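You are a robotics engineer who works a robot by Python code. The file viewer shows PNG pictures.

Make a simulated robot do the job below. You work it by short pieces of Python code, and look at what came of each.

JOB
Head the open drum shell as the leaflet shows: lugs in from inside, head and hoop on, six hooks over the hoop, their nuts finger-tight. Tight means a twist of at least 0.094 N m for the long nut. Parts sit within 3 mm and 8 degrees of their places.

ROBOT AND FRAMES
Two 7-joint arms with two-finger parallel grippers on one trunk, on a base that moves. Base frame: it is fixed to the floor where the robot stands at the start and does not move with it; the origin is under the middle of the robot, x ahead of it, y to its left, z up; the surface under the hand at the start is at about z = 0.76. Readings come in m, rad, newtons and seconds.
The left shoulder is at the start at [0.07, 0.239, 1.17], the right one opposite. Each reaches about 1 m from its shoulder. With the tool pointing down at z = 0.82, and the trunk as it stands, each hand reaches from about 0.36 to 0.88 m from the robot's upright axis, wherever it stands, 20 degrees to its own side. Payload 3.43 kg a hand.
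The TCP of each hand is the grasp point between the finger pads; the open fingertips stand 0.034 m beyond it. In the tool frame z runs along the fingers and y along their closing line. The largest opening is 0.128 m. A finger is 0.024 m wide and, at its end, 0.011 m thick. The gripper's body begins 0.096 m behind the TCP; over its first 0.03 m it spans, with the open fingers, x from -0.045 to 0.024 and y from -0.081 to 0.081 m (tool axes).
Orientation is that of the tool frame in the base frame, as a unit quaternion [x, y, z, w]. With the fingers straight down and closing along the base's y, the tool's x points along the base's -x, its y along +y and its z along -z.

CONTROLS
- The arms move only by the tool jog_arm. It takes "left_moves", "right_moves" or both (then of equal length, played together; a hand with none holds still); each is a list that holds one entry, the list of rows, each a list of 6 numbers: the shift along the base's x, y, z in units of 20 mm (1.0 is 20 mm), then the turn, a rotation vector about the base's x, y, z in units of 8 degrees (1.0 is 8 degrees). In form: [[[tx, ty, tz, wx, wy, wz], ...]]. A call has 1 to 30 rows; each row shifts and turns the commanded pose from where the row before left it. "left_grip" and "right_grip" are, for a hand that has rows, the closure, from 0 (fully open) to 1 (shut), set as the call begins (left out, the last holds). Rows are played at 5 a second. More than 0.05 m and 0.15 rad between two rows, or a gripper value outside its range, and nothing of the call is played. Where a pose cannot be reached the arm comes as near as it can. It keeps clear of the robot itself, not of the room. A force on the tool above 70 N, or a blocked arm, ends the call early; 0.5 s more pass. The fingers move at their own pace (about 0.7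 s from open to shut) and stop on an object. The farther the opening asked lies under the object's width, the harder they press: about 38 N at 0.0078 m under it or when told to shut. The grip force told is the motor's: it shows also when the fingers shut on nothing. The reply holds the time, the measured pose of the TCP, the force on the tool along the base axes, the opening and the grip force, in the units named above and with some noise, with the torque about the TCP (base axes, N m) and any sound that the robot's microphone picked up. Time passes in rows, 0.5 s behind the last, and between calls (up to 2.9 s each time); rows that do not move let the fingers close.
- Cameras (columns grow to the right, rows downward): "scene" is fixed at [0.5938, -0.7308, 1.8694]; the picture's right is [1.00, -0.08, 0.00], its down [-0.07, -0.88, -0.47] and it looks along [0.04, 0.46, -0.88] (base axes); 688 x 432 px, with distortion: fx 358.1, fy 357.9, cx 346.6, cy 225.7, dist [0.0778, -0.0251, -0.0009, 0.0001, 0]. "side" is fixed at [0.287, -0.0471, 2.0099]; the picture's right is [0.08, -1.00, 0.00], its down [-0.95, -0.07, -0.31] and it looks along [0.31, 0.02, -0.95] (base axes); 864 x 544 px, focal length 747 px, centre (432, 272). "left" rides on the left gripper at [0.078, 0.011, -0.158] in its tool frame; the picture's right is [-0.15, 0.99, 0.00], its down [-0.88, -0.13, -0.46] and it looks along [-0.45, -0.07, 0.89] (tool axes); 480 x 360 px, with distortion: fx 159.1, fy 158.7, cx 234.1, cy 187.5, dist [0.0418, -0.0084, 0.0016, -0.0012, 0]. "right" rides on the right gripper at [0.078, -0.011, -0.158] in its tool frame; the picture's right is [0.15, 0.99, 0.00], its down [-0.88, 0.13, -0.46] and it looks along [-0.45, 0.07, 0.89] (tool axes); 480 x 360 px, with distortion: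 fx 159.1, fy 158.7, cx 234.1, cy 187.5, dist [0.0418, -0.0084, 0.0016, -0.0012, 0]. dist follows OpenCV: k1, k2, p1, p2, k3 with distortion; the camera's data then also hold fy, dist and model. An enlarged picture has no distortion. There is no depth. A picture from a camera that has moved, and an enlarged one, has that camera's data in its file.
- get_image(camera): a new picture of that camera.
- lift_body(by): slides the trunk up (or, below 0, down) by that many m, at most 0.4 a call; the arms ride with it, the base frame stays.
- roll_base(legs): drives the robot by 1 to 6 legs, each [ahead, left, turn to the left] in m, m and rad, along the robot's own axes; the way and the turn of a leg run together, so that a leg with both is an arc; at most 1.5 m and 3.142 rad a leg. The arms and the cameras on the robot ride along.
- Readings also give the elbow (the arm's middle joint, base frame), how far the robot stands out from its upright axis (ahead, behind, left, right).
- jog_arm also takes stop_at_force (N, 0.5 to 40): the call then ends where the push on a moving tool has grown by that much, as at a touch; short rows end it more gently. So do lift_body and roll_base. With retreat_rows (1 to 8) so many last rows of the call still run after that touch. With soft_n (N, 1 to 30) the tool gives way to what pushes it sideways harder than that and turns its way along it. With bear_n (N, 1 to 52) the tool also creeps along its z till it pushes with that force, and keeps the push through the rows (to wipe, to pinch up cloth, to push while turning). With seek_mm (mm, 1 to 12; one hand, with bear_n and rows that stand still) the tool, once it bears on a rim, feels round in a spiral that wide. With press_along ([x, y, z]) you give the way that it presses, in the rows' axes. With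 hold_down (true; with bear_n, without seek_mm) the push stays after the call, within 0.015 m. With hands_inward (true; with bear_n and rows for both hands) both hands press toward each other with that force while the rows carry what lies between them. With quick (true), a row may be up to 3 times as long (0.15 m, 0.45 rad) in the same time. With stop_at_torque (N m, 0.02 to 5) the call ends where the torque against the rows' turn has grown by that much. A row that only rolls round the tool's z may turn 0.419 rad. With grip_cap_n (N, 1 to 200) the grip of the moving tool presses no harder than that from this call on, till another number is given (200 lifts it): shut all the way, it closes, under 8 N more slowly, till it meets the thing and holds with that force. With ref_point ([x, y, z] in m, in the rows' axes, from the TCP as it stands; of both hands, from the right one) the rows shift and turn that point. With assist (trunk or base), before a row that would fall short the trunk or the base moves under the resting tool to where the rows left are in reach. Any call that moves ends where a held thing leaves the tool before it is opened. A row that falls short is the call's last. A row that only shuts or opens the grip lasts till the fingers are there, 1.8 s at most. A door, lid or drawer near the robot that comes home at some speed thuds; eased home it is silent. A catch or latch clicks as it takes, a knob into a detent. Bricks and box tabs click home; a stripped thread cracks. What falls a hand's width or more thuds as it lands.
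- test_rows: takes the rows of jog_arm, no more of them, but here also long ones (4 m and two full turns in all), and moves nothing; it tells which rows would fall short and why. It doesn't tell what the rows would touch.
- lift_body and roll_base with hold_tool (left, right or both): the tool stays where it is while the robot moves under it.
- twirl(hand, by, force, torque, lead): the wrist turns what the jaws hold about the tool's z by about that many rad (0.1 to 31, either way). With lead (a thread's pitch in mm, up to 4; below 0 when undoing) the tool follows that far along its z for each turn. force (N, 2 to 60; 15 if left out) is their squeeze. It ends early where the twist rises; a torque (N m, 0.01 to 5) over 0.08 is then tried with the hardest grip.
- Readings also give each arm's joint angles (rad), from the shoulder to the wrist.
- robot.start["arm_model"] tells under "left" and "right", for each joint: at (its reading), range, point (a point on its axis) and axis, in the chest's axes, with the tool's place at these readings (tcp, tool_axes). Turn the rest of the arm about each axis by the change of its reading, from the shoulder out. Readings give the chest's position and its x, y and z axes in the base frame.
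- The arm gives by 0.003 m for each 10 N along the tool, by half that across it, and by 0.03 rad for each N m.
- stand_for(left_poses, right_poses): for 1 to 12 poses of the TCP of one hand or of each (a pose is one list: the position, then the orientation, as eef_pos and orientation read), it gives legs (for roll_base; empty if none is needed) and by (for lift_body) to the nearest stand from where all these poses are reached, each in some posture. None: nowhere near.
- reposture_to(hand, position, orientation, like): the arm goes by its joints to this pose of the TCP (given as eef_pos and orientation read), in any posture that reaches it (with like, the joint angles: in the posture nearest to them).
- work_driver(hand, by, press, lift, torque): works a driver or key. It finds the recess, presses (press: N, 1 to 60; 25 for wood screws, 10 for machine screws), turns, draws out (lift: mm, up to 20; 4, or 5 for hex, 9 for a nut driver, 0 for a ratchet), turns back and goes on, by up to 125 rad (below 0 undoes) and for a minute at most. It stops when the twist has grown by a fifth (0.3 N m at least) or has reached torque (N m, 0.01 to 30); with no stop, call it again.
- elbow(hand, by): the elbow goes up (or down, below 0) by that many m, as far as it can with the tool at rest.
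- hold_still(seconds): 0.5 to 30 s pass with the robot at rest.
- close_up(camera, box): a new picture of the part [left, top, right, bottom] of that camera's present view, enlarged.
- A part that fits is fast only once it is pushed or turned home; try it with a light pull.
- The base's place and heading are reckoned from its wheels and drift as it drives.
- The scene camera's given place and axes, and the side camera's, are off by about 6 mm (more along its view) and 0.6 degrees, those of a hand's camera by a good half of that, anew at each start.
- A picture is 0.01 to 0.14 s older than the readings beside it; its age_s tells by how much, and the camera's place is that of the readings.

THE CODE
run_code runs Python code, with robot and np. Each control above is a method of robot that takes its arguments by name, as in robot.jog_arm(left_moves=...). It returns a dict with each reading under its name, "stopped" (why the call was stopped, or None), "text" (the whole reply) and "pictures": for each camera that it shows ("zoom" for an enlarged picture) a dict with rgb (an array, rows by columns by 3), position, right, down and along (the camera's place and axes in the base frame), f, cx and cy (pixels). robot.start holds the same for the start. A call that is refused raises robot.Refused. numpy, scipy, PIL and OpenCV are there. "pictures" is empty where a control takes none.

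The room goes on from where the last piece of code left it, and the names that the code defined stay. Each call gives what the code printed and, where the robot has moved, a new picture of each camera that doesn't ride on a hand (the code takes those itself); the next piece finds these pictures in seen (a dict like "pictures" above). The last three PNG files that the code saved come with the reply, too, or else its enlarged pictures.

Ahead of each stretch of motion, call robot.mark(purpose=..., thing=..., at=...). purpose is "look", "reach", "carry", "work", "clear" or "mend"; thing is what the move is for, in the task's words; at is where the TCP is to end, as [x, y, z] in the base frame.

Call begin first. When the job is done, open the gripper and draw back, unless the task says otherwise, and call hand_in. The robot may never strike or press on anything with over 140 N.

Request:
begin()

```text
The code runs in /workdir/runs/start0.
clock: 0.0
left_eef_pos: [0.7532, 0.2401, 1.012]
left_orientation: [0.0, 1.0, 0.0, -0.001]
left_ft_force: [0.5, 0.1, 0.0]
left_ft_torque: [0.02, 0.02, -0.01]
left_gripper_width: 0.1279
left_gripper_force: 0.0
left_joint angles: [1.393, 0.401, -0.902, 1.134, 1.129, -2.018, 0.576]
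left_elbow: [0.4728, 0.3843, 1.1158]
right_eef_pos: [0.5146, -0.0824, 1.1652]
right_orientation: [0.001, 1.0, 0.0, -0.001]
right_ft_force: [-0.1, -1.0, 0.2]
right_ft_torque: [0.01, -0.01, 0.0]
right_gripper_width: 0.128
right_gripper_force: 0.0
right_joint angles: [2.068, 0.473, -1.581, 1.834, -1.089, 1.66, -1.759]
right_elbow: [0.4173, -0.4045, 1.3584]
trunk travel left (down, up): [-0.65, 0.29]
robot x, y, heading: [0.0028, 0.0005, -0.003]
stands out: [0.81, 0.299, 0.471, 0.469]
chest position: [0.0054, 0.0005, 1.1692]
chest axes: [[1.0, 0.0, -0.0048], [0.0, 1.0, -0.0002], [0.0048, 0.0002, 1.0]]
at 0 s; pictures: scene, side
```

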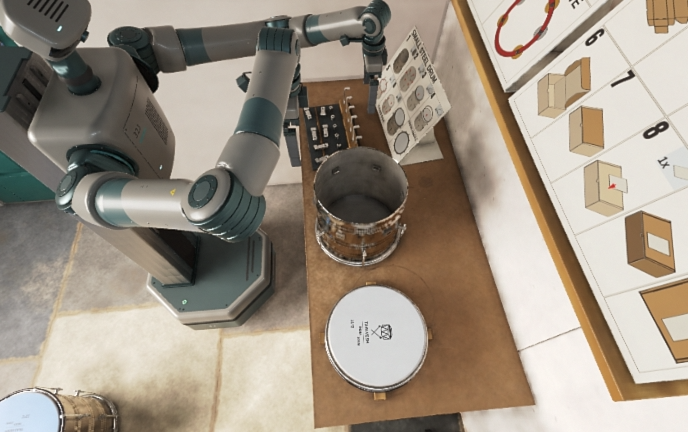

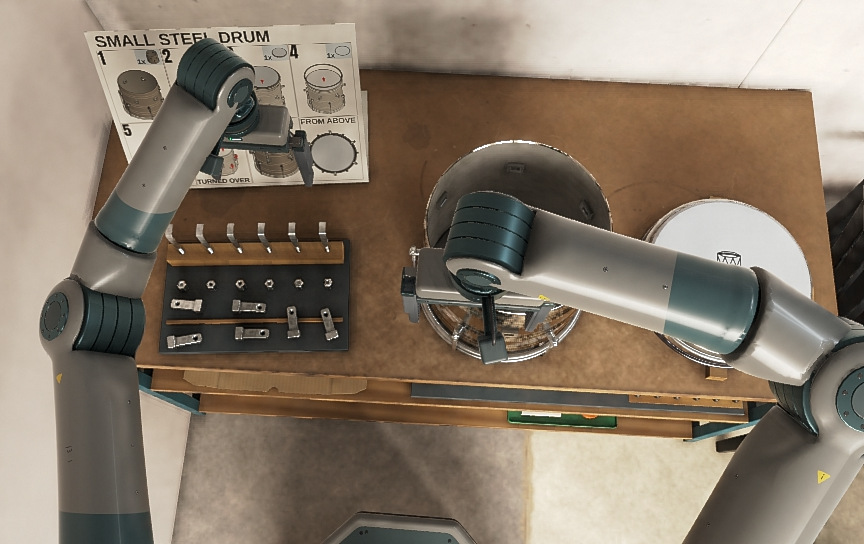

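```python
from PIL import Image
import pickle, os
def save(pic,name,scale=1):
    im=Image.fromarray(np.asarray(pic['rgb']).astype(np.uint8))
    if scale!=1: im=im.resize((int(im.width*scale),int(im.height*scale)),Image.LANCZOS)
    im.save(name)
r=robot.close_up(camera='scene',box=[365,15,465,170]); z1=r['pictures']['zoom']; save(z1,'a.png'); print(z1['rgb'].shape, r['text'])
r=robot.close_up(camera='side',box=[80,15,380,200]); save(r['pictures']['zoom'],'b.png')
r=robot.close_up(camera='side',box=[150,210,360,360]); save(r['pictures']['zoom'],'c.png')
print({k:v for k,v in r['pictures']['zoom'].items() if k!='rgb'})
print(robot.start.keys()); print(robot.start['arm_model'])
```

```text
(433, 688, 3) 2.88 times; it has an f, cx and cy of its own
{'position': array([ 0.287 , -0.0471,  2.0099]), 'right': array([ 0.0781, -0.9969,  0.    ]), 'down': array([-0.9475, -0.0742, -0.3112]), 'along': array([ 0.3102,  0.0243, -0.9504]), 'f': 2710.3, 'cx': 1073.9, 'cy': 224.9, 'age_s': 0.086}
dict_keys(['stopped', 'text', 'clock', 'left_eef_pos', 'left_orientation', 'left_ft_force', 'left_ft_torque', 'left_gripper_width', 'left_gripper_force', 'left_joint angles', 'left_elbow', 'right_eef_pos', 'right_orientation', 'right_ft_force', 'right_ft_torque', 'right_gripper_width', 'right_gripper_force', 'right_joint angles', 'right_elbow', 'trunk travel left (down, up)', 'robot x, y, heading', 'stands out', 'chest position', 'chest axes', 'pictures', 'arm_model'])
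{'left': {'at': [1.39277, 0.40125, -0.90268, 1.13516, 1.1301, -2.01778, 0.57526], 'range': [[-1.15192, 2.96706], [-0.40143, 2.56563], [-2.56563, 2.56563], [0.03491, 2.51327], [-2.86234, 2.86234], [-2.00713, 2.00713], [-3.00197, 3.00197]], 'point': [[0.0644, 0.163, 0.0007], [0.0644, 0.2392, 0.0007], [0.181, 0.2894, -0.0197], [0.4662, 0.3829, -0.049], [0.5686, 0.3516, -0.0142], [0.741, 0.2394, 0.0861], [0.7415, 0.2394, 0.0311]], 'axis': [[0.0, -1.0, -0.0002], [0.1724, -0.0002, 0.985], [-0.9068, -0.3907, 0.1586], [0.1031, -0.5702, -0.815], [-0.7533, 0.4903, -0.4382], [-0.5435, -0.8394, -0.0049], [-0.0082, -0.0005, 1.0]], 'slides': [False, False, False, False, False, False, False], 'tcp': [0.7429, 0.2395, -0.1499], 'tool_axes': [[-1.0, -0.0007, -0.0082], [-0.0007, 1.0, 0.0005], [0.0082, 0.0005, -1.0]]}, 'right': {'at': [2.06822, 0.47246, -1.58109, 1.83486, -1.08943, 1.66016, -1.75912], 'range': [[-1.15192, 2.96706], [-0.40143, 2.56563], [-2.56563, 2.56563], [0.03491, 2.51327], [-2.86234, 2.86234], [-2.00713, 2.00713], [-3.00197, 3.00197]], 'point': [[0.0644, -0.1636, 0.0006], [0.0644, -0.2397, 0.0006], [0.1647, -0.2982, 0.0557], [0.412, -0.4056, 0.191], [0.4601, -0.307, 0.2161], [0.5026, -0.0831, 0.237], [0.5031, -0.0831, 0.182]], 'axis': [[0.0, -1.0, -0.0002], [0.4813, 0.0002, -0.8765], [0.7805, -0.4552, 0.4285], [-0.4772, 0.0089, 0.8788], [0.186, 0.9783, 0.0911], [-0.9822, 0.1875, -0.0083], [0.0085, 0.0002, -1.0]], 'slides': [False, False, False, False, False, False, False], 'tcp': [0.5046, -0.083, 0.001], 'tool_axes': [[-1.0, 0.0002, -0.0085], [0.0002, 1.0, 0.0002], [0.0085, 0.0002, -1.0]]}}
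at 0 s; pictures: a.png, b.png, c.png
```

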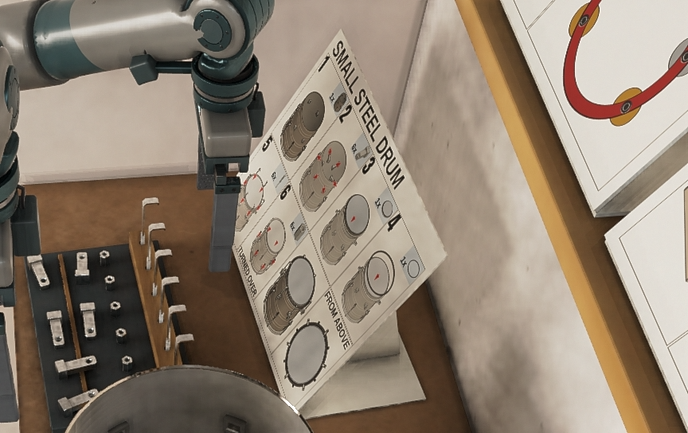

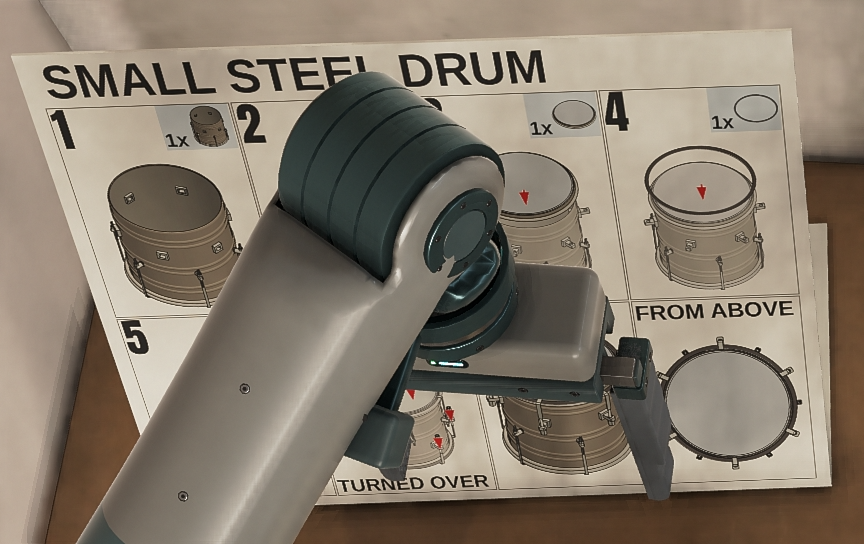

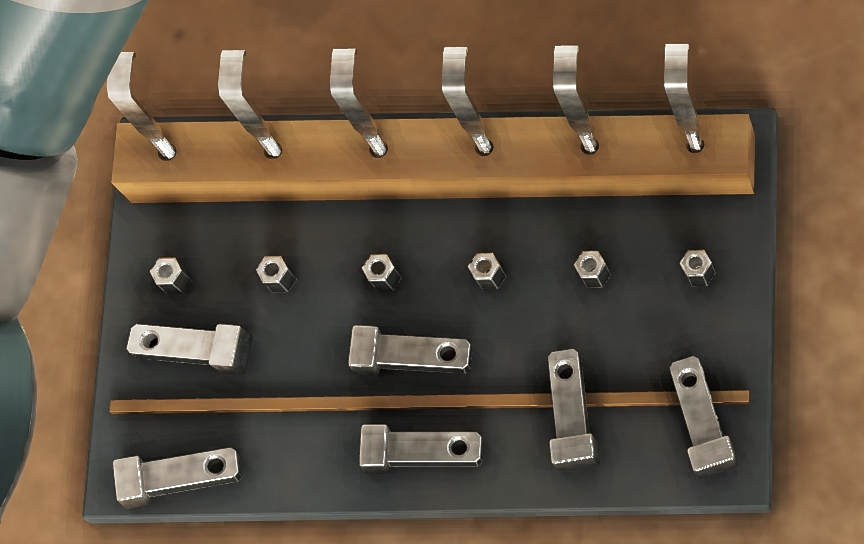

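```python
r=robot.get_image(camera='left'); L0=r['pictures']['left']; save(L0,'a.png',2); print({k:v for k,v in L0.items() if k!='rgb'})
r=robot.get_image(camera='right'); R0=r['pictures']['right']; save(R0,'b.png',2); print({k:v for k,v in R0.items() if k!='rgb'})
r=robot.close_up(camera='scene',box=[372,60,452,160]); save(r['pictures']['zoom'],'c.png',2)
```

```text
{'position': array([0.6758, 0.2513, 1.1707]), 'right': array([ 0.145 ,  0.9894, -0.001 ]), 'down': array([ 0.8813, -0.1287,  0.4547]), 'along': array([ 0.4497, -0.0668, -0.8907]), 'f': 159.1, 'cx': 234.1, 'cy': 187.5, 'fy': 158.7, 'dist': array([ 0.0418, -0.0084,  0.0016, -0.0012,  0.    ]), 'model': 'radial', 'age_s': 0.087}
{'position': array([ 0.4379, -0.095 ,  1.3238]), 'right': array([-1.464e-01,  9.893e-01, -9.000e-04]), 'down': array([0.8802, 0.1306, 0.4562]), 'along': array([ 0.4514,  0.066 , -0.8899]), 'f': 159.1, 'cx': 234.1, 'cy': 187.5, 'fy': 158.7, 'dist': array([ 0.0418, -0.0084,  0.0016, -0.0012,  0.    ]), 'model': 'radial', 'age_s': 0.094}
at 0 s; pictures: a.png, b.png, c.png
```

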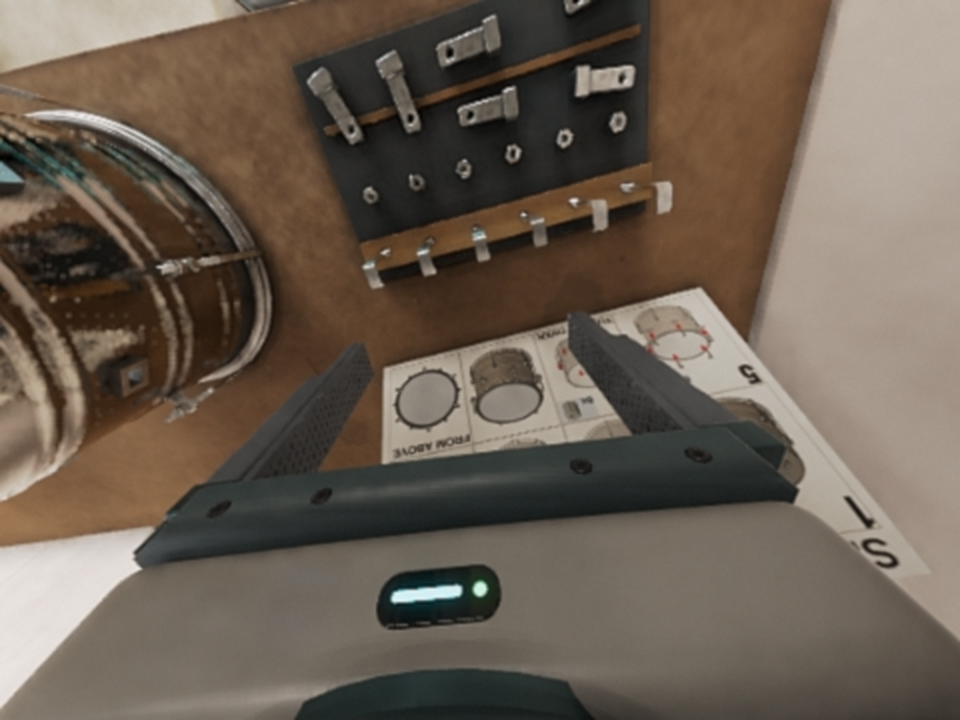

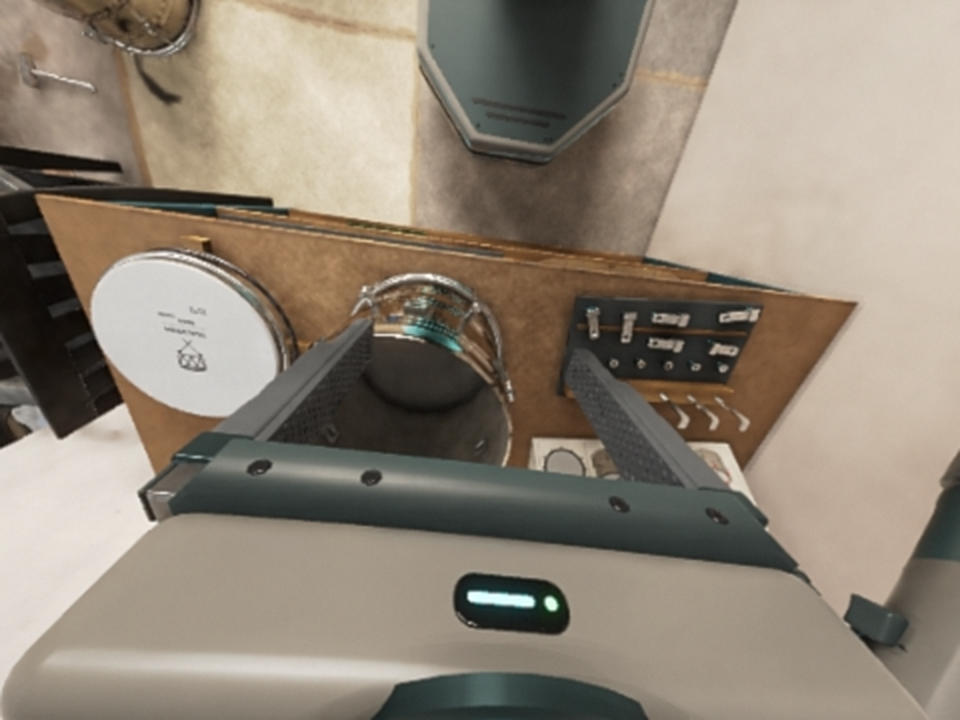

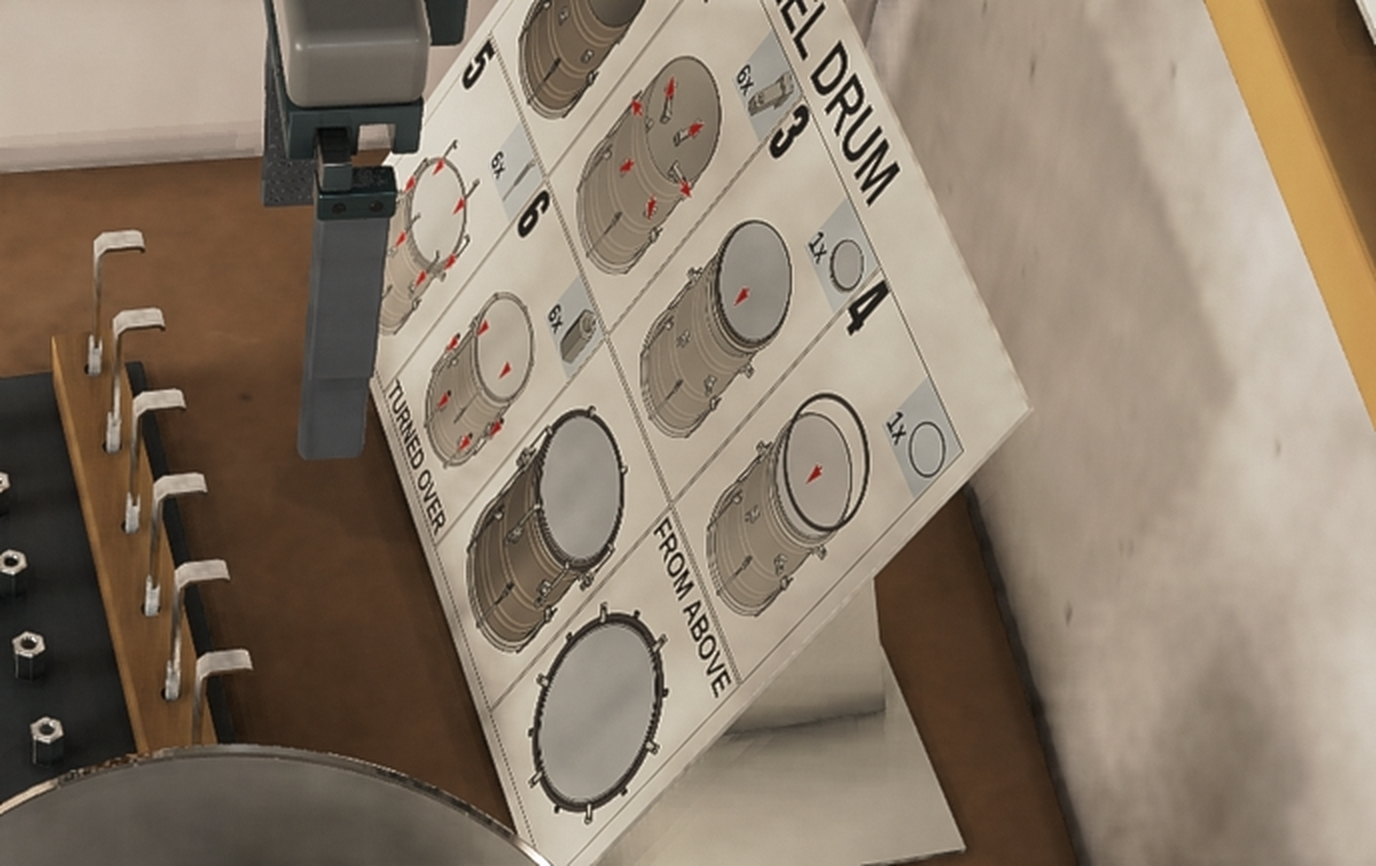

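```python
import cv2
def zoom(cam,box,name=None,scale=1):
    r=robot.close_up(camera=cam,box=[float(b) for b in box]); p=r['pictures']['zoom']
    if name: save(p,name,scale)
    return p
p=zoom('left',[270,130,370,205],'a.png',2)
p=zoom('side',[180,110,324,200],'b.png',1.5)
p=zoom('scene',[360,65,440,137])
im=Image.fromarray(p['rgb']).resize((1376,866),Image.LANCZOS).rotate(65,expand=True,resample=Image.BICUBIC); im.save('c.png')
```

```text
at 0 s; pictures: a.png, b.png, c.png
```

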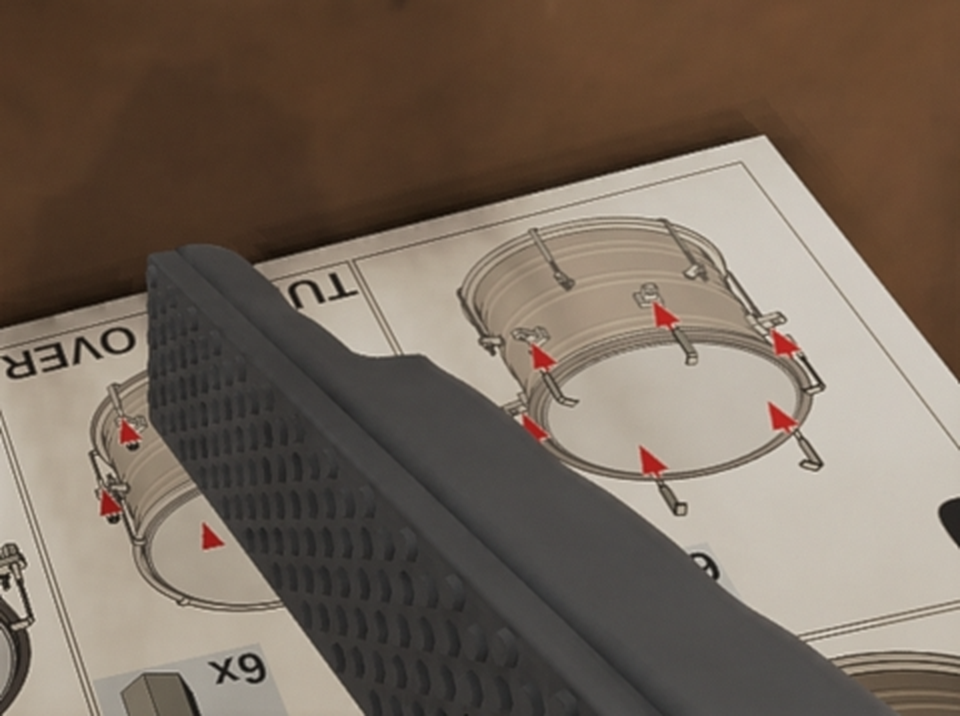

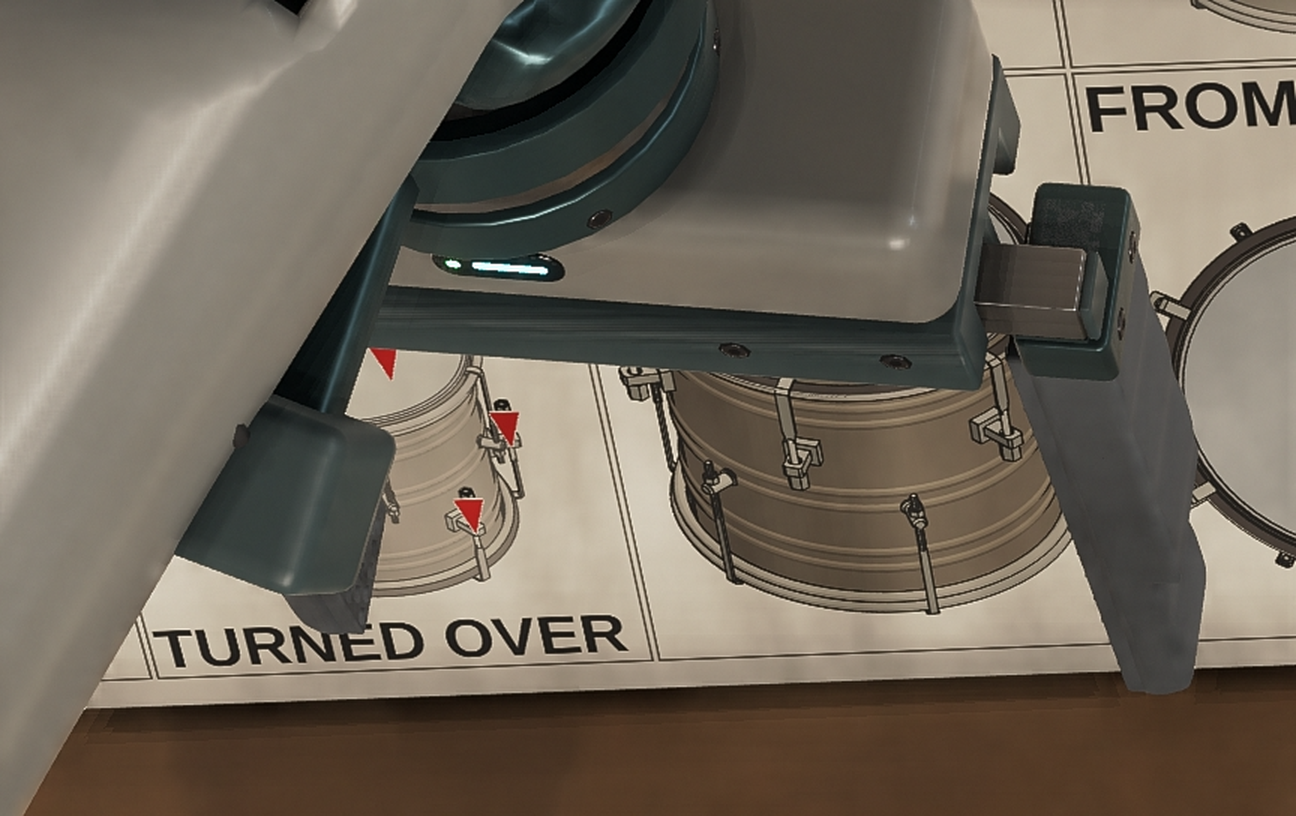

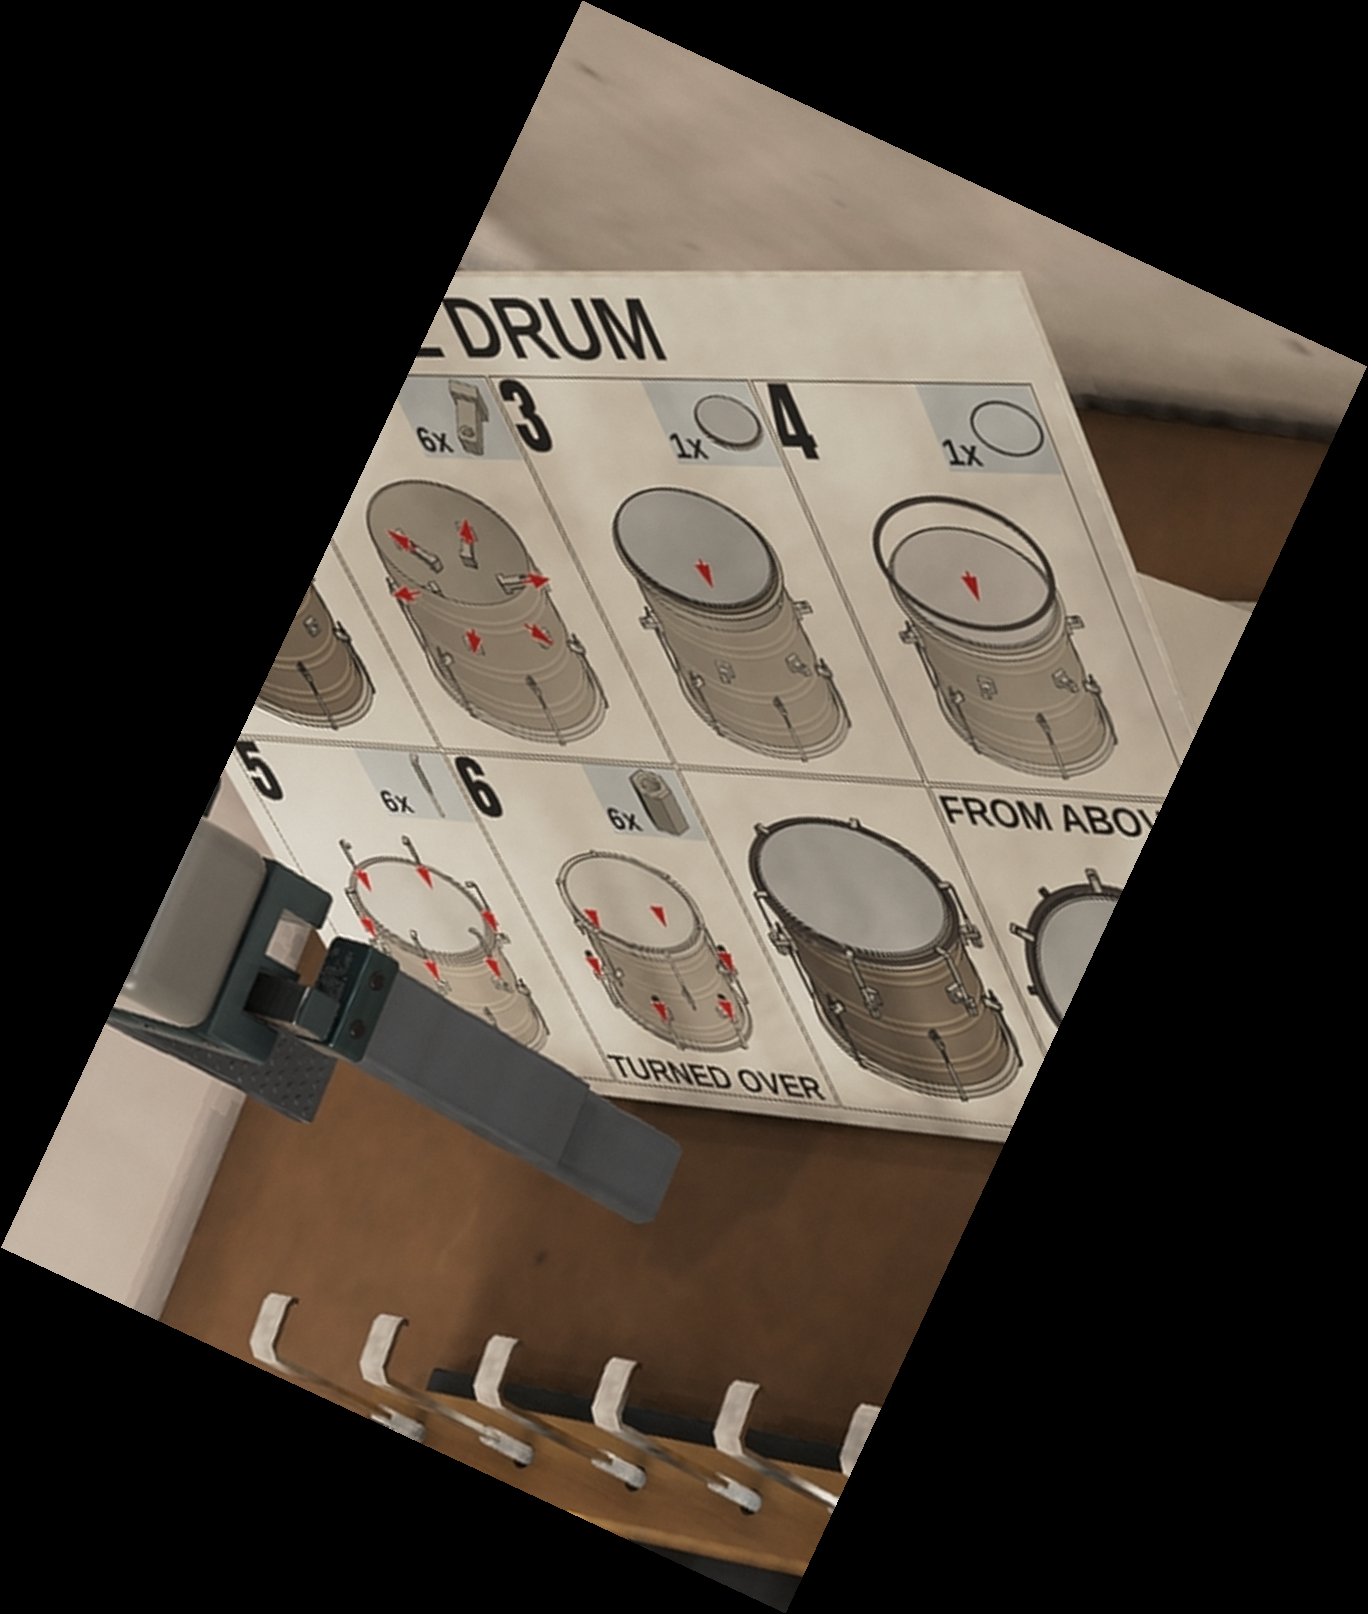

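```python
ZS1=zoom('scene',[290,140,430,275],'a.png',2)
ZS2=zoom('scene',[310,275,450,410],'b.png',2)
ZD1=zoom('side',[400,130,640,370],'c.png',1.6)
```

```text
at 0 s; pictures: a.png, b.png, c.png
```

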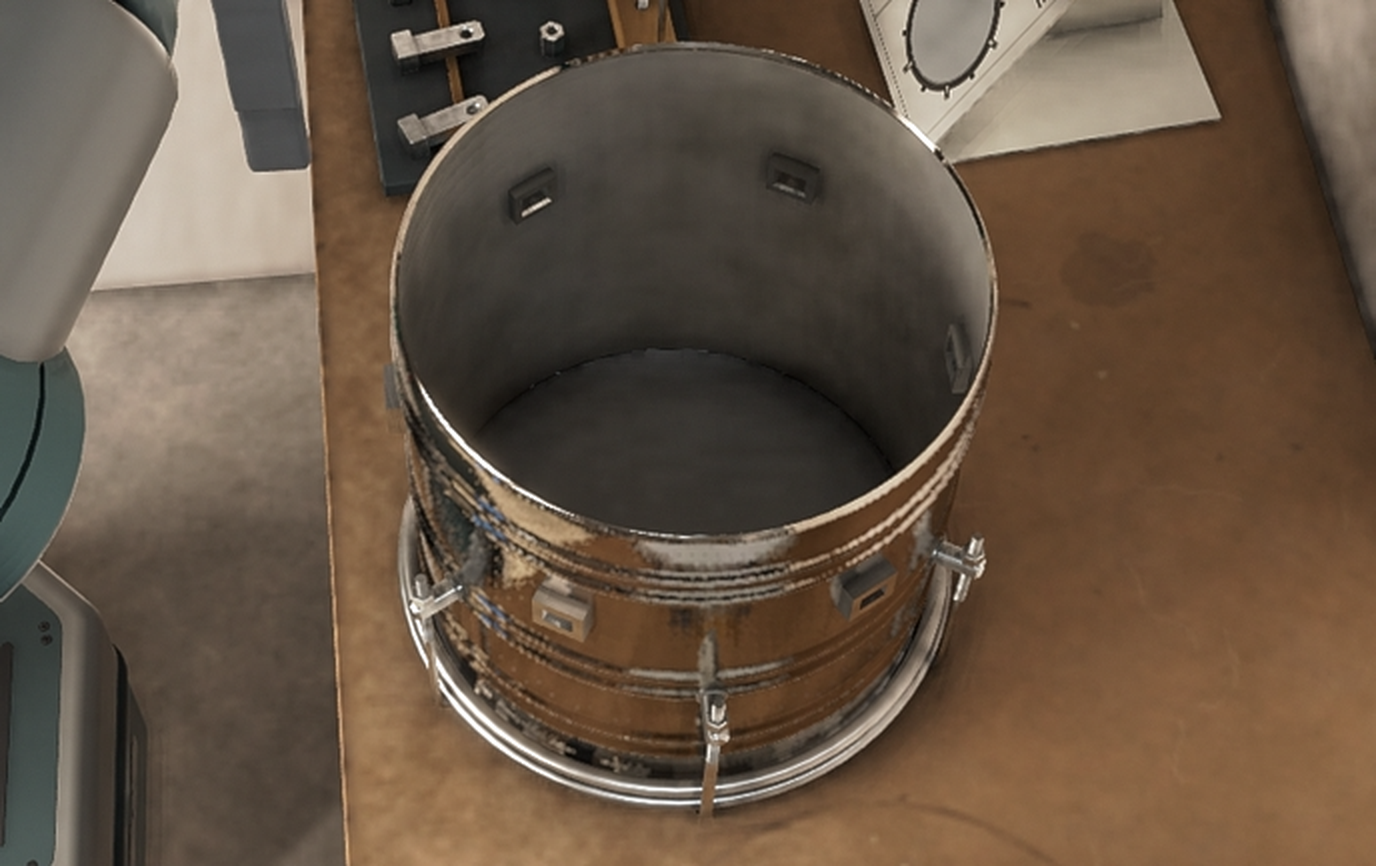

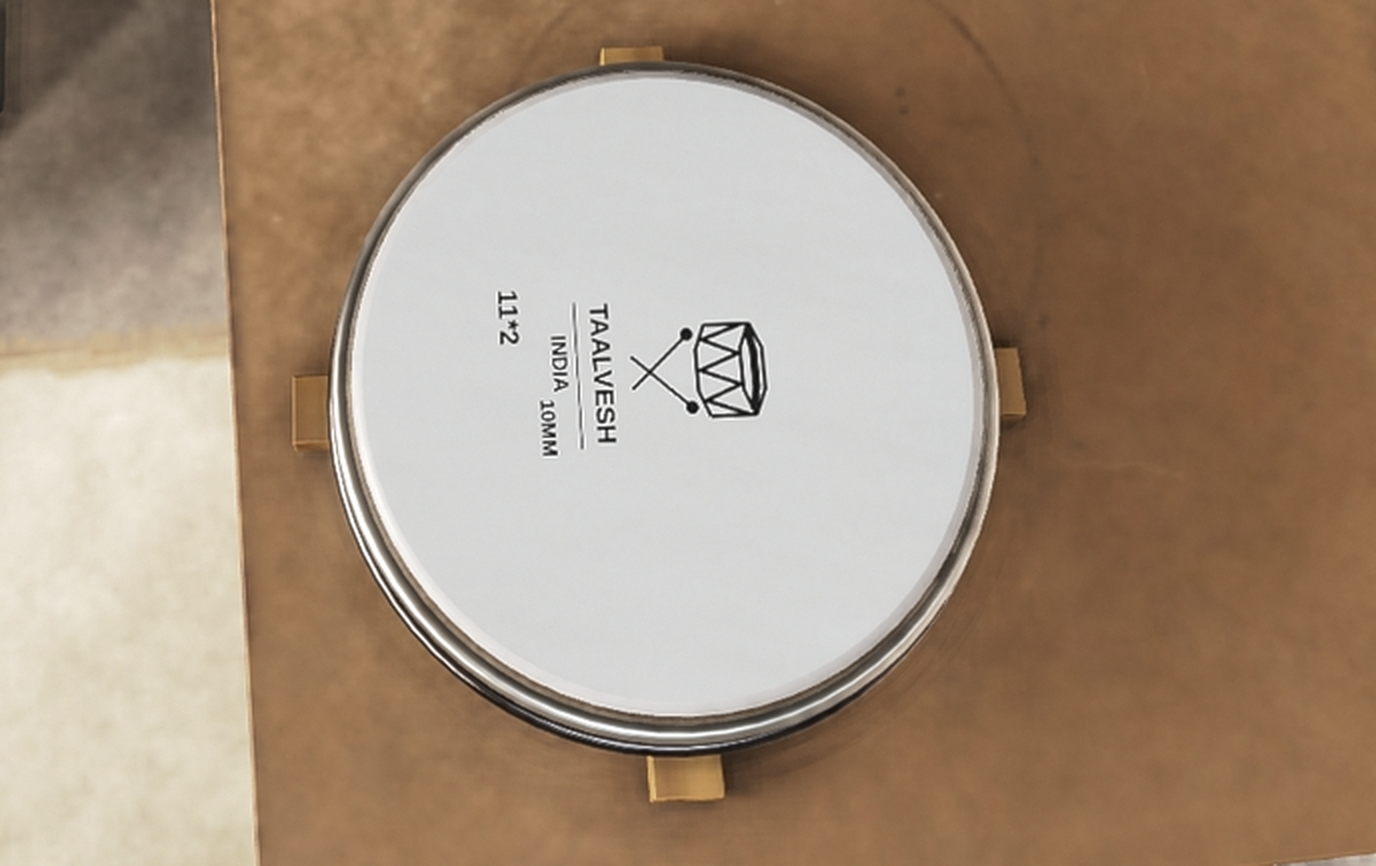

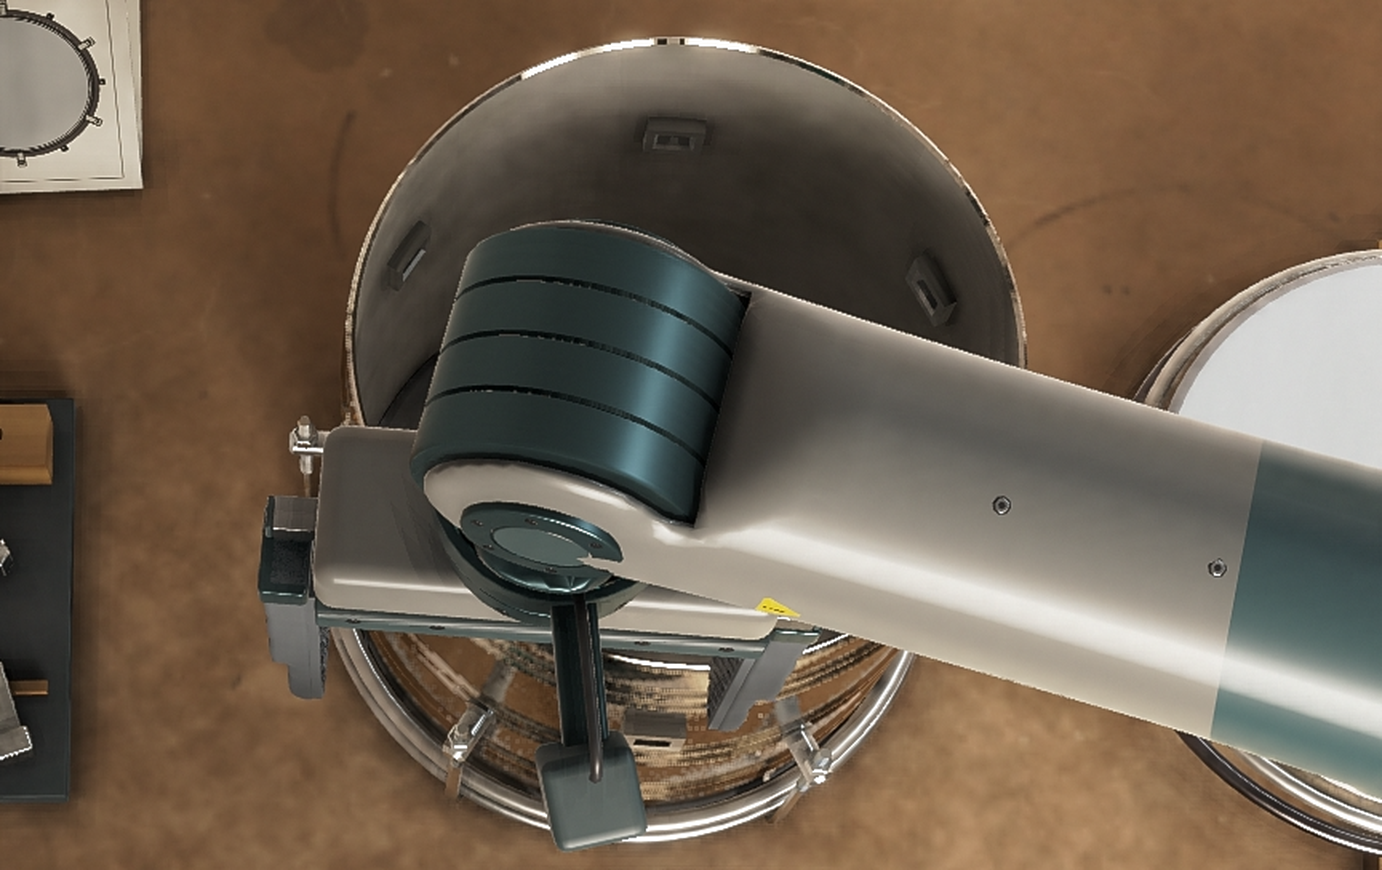

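```python
from scipy.spatial.transform import Rotation as Rot
from scipy.optimize import least_squares
def camR(p): 
    R=np.array([p['right'],p['down'],p['along']],float)
    u,s,vt=np.linalg.svd(R); return u@vt
def ray(p,u,v):
    fx=p['f']; fy=p.get('fy',fx)
    if 'dist' in p and p['dist'] is not None:
        K=np.array([[fx,0,p['cx']],[0,fy,p['cy']],[0,0,1]])
        x,y=cv2.undistortPoints(np.array([[[u,v]]],float),K,np.array(p['dist'],float))[0,0]
    else: x=(u-p['cx'])/fx; y=(v-p['cy'])/fy
    d=camR(p).T@np.array([x,y,1.]); return np.array(p['position'],float),d/np.linalg.norm(d)
def onz(p,u,v,z):
    o,d=ray(p,u,v); return o+d*(z-o[2])/d[2]
def proj(p,P):
    P=np.atleast_2d(P); c=(P-np.array(p['position']))@camR(p).T
    x=c[:,0]/c[:,2]; y=c[:,1]/c[:,2]
    if 'dist' in p and p['dist'] is not None:
        k1,k2,p1,p2,k3=p['dist']; r2=x*x+y*y; k=1+k1*r2+k2*r2**2+k3*r2**3
        x,y=x*k+2*p1*x*y+p2*(r2+2*x*x), y*k+p1*(r2+2*y*y)+2*p2*x*y
    return np.c_[p['f']*x+p['cx'],p.get('fy',p['f'])*y+p['cy']]
def tri(obs):
    A=np.zeros((3,3));b=np.zeros(3)
    rs=[ray(*o) for o in obs]
    for o,d in rs:
        M=np.eye(3)-np.outer(d,d);A+=M;b+=M@o
    P=np.linalg.solve(A,b)
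    return P,[round(float(np.linalg.norm(np.cross(P-o,d))),4) for o,d in rs]
np.set_printoptions(precision=4,suppress=True,linewidth=160)
ZR1=zoom('right',[35,110,165,215],'a.png',2)
ZD2=zoom('side',[630,190,830,390],'b.png',1.6)
ZL1=zoom('left',[0,45,150,255],'c.png',2)
print({k:v for k,v in ZR1.items() if k!='rgb'})
```

```text
{'position': array([ 0.4379, -0.095 ,  1.3238]), 'right': array([-0.1464,  0.9893, -0.0009]), 'down': array([0.8802, 0.1306, 0.4562]), 'along': array([ 0.4514,  0.066 , -0.8899]), 'f': 548.9, 'cx': 685.4, 'cy': 264.4, 'age_s': 0.094}
at 0 s; pictures: a.png, b.png, c.png
```

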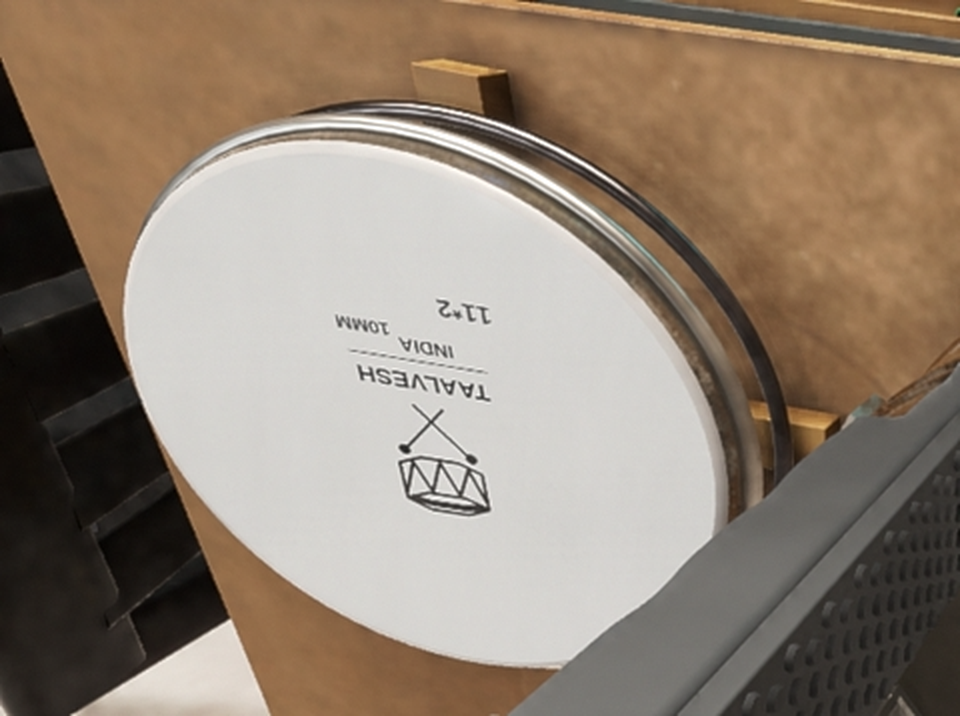

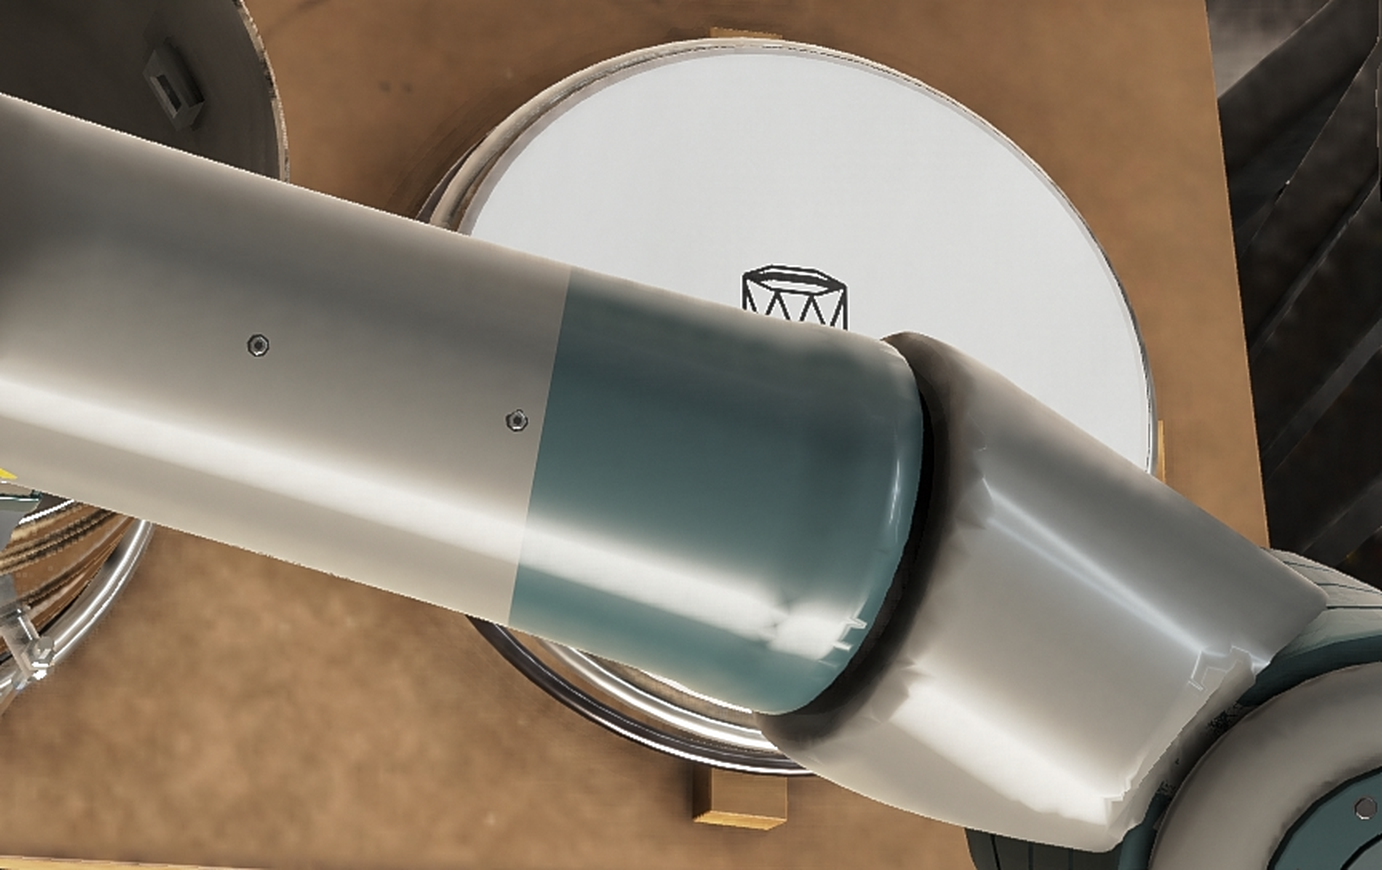

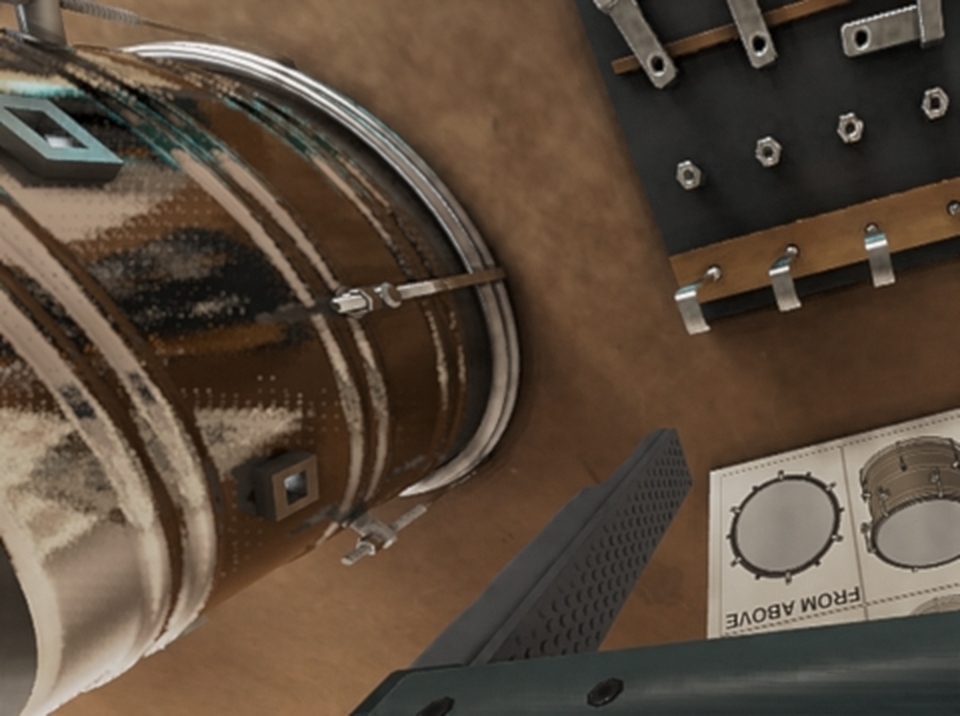

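```python
ZT_side=zoom('side',[150,210,360,360],'a.png',2)
ZT_left=zoom('left',[140,0,345,150],'b.png',3)
ZT_scene=zoom('scene',[300,85,370,170],'c.png',2)
for p in (ZT_side,ZT_left,ZT_scene): print(p['f'],p['cx'],p['cy'],p['rgb'].shape)
```

```text
2710.3 1073.9 224.9 (544, 864, 3)
378.6 220.2 435.6 (358, 480, 3)
1856.6 403.8 721.2 (433, 688, 3)
at 0 s; pictures: a.png, b.png, c.png
```

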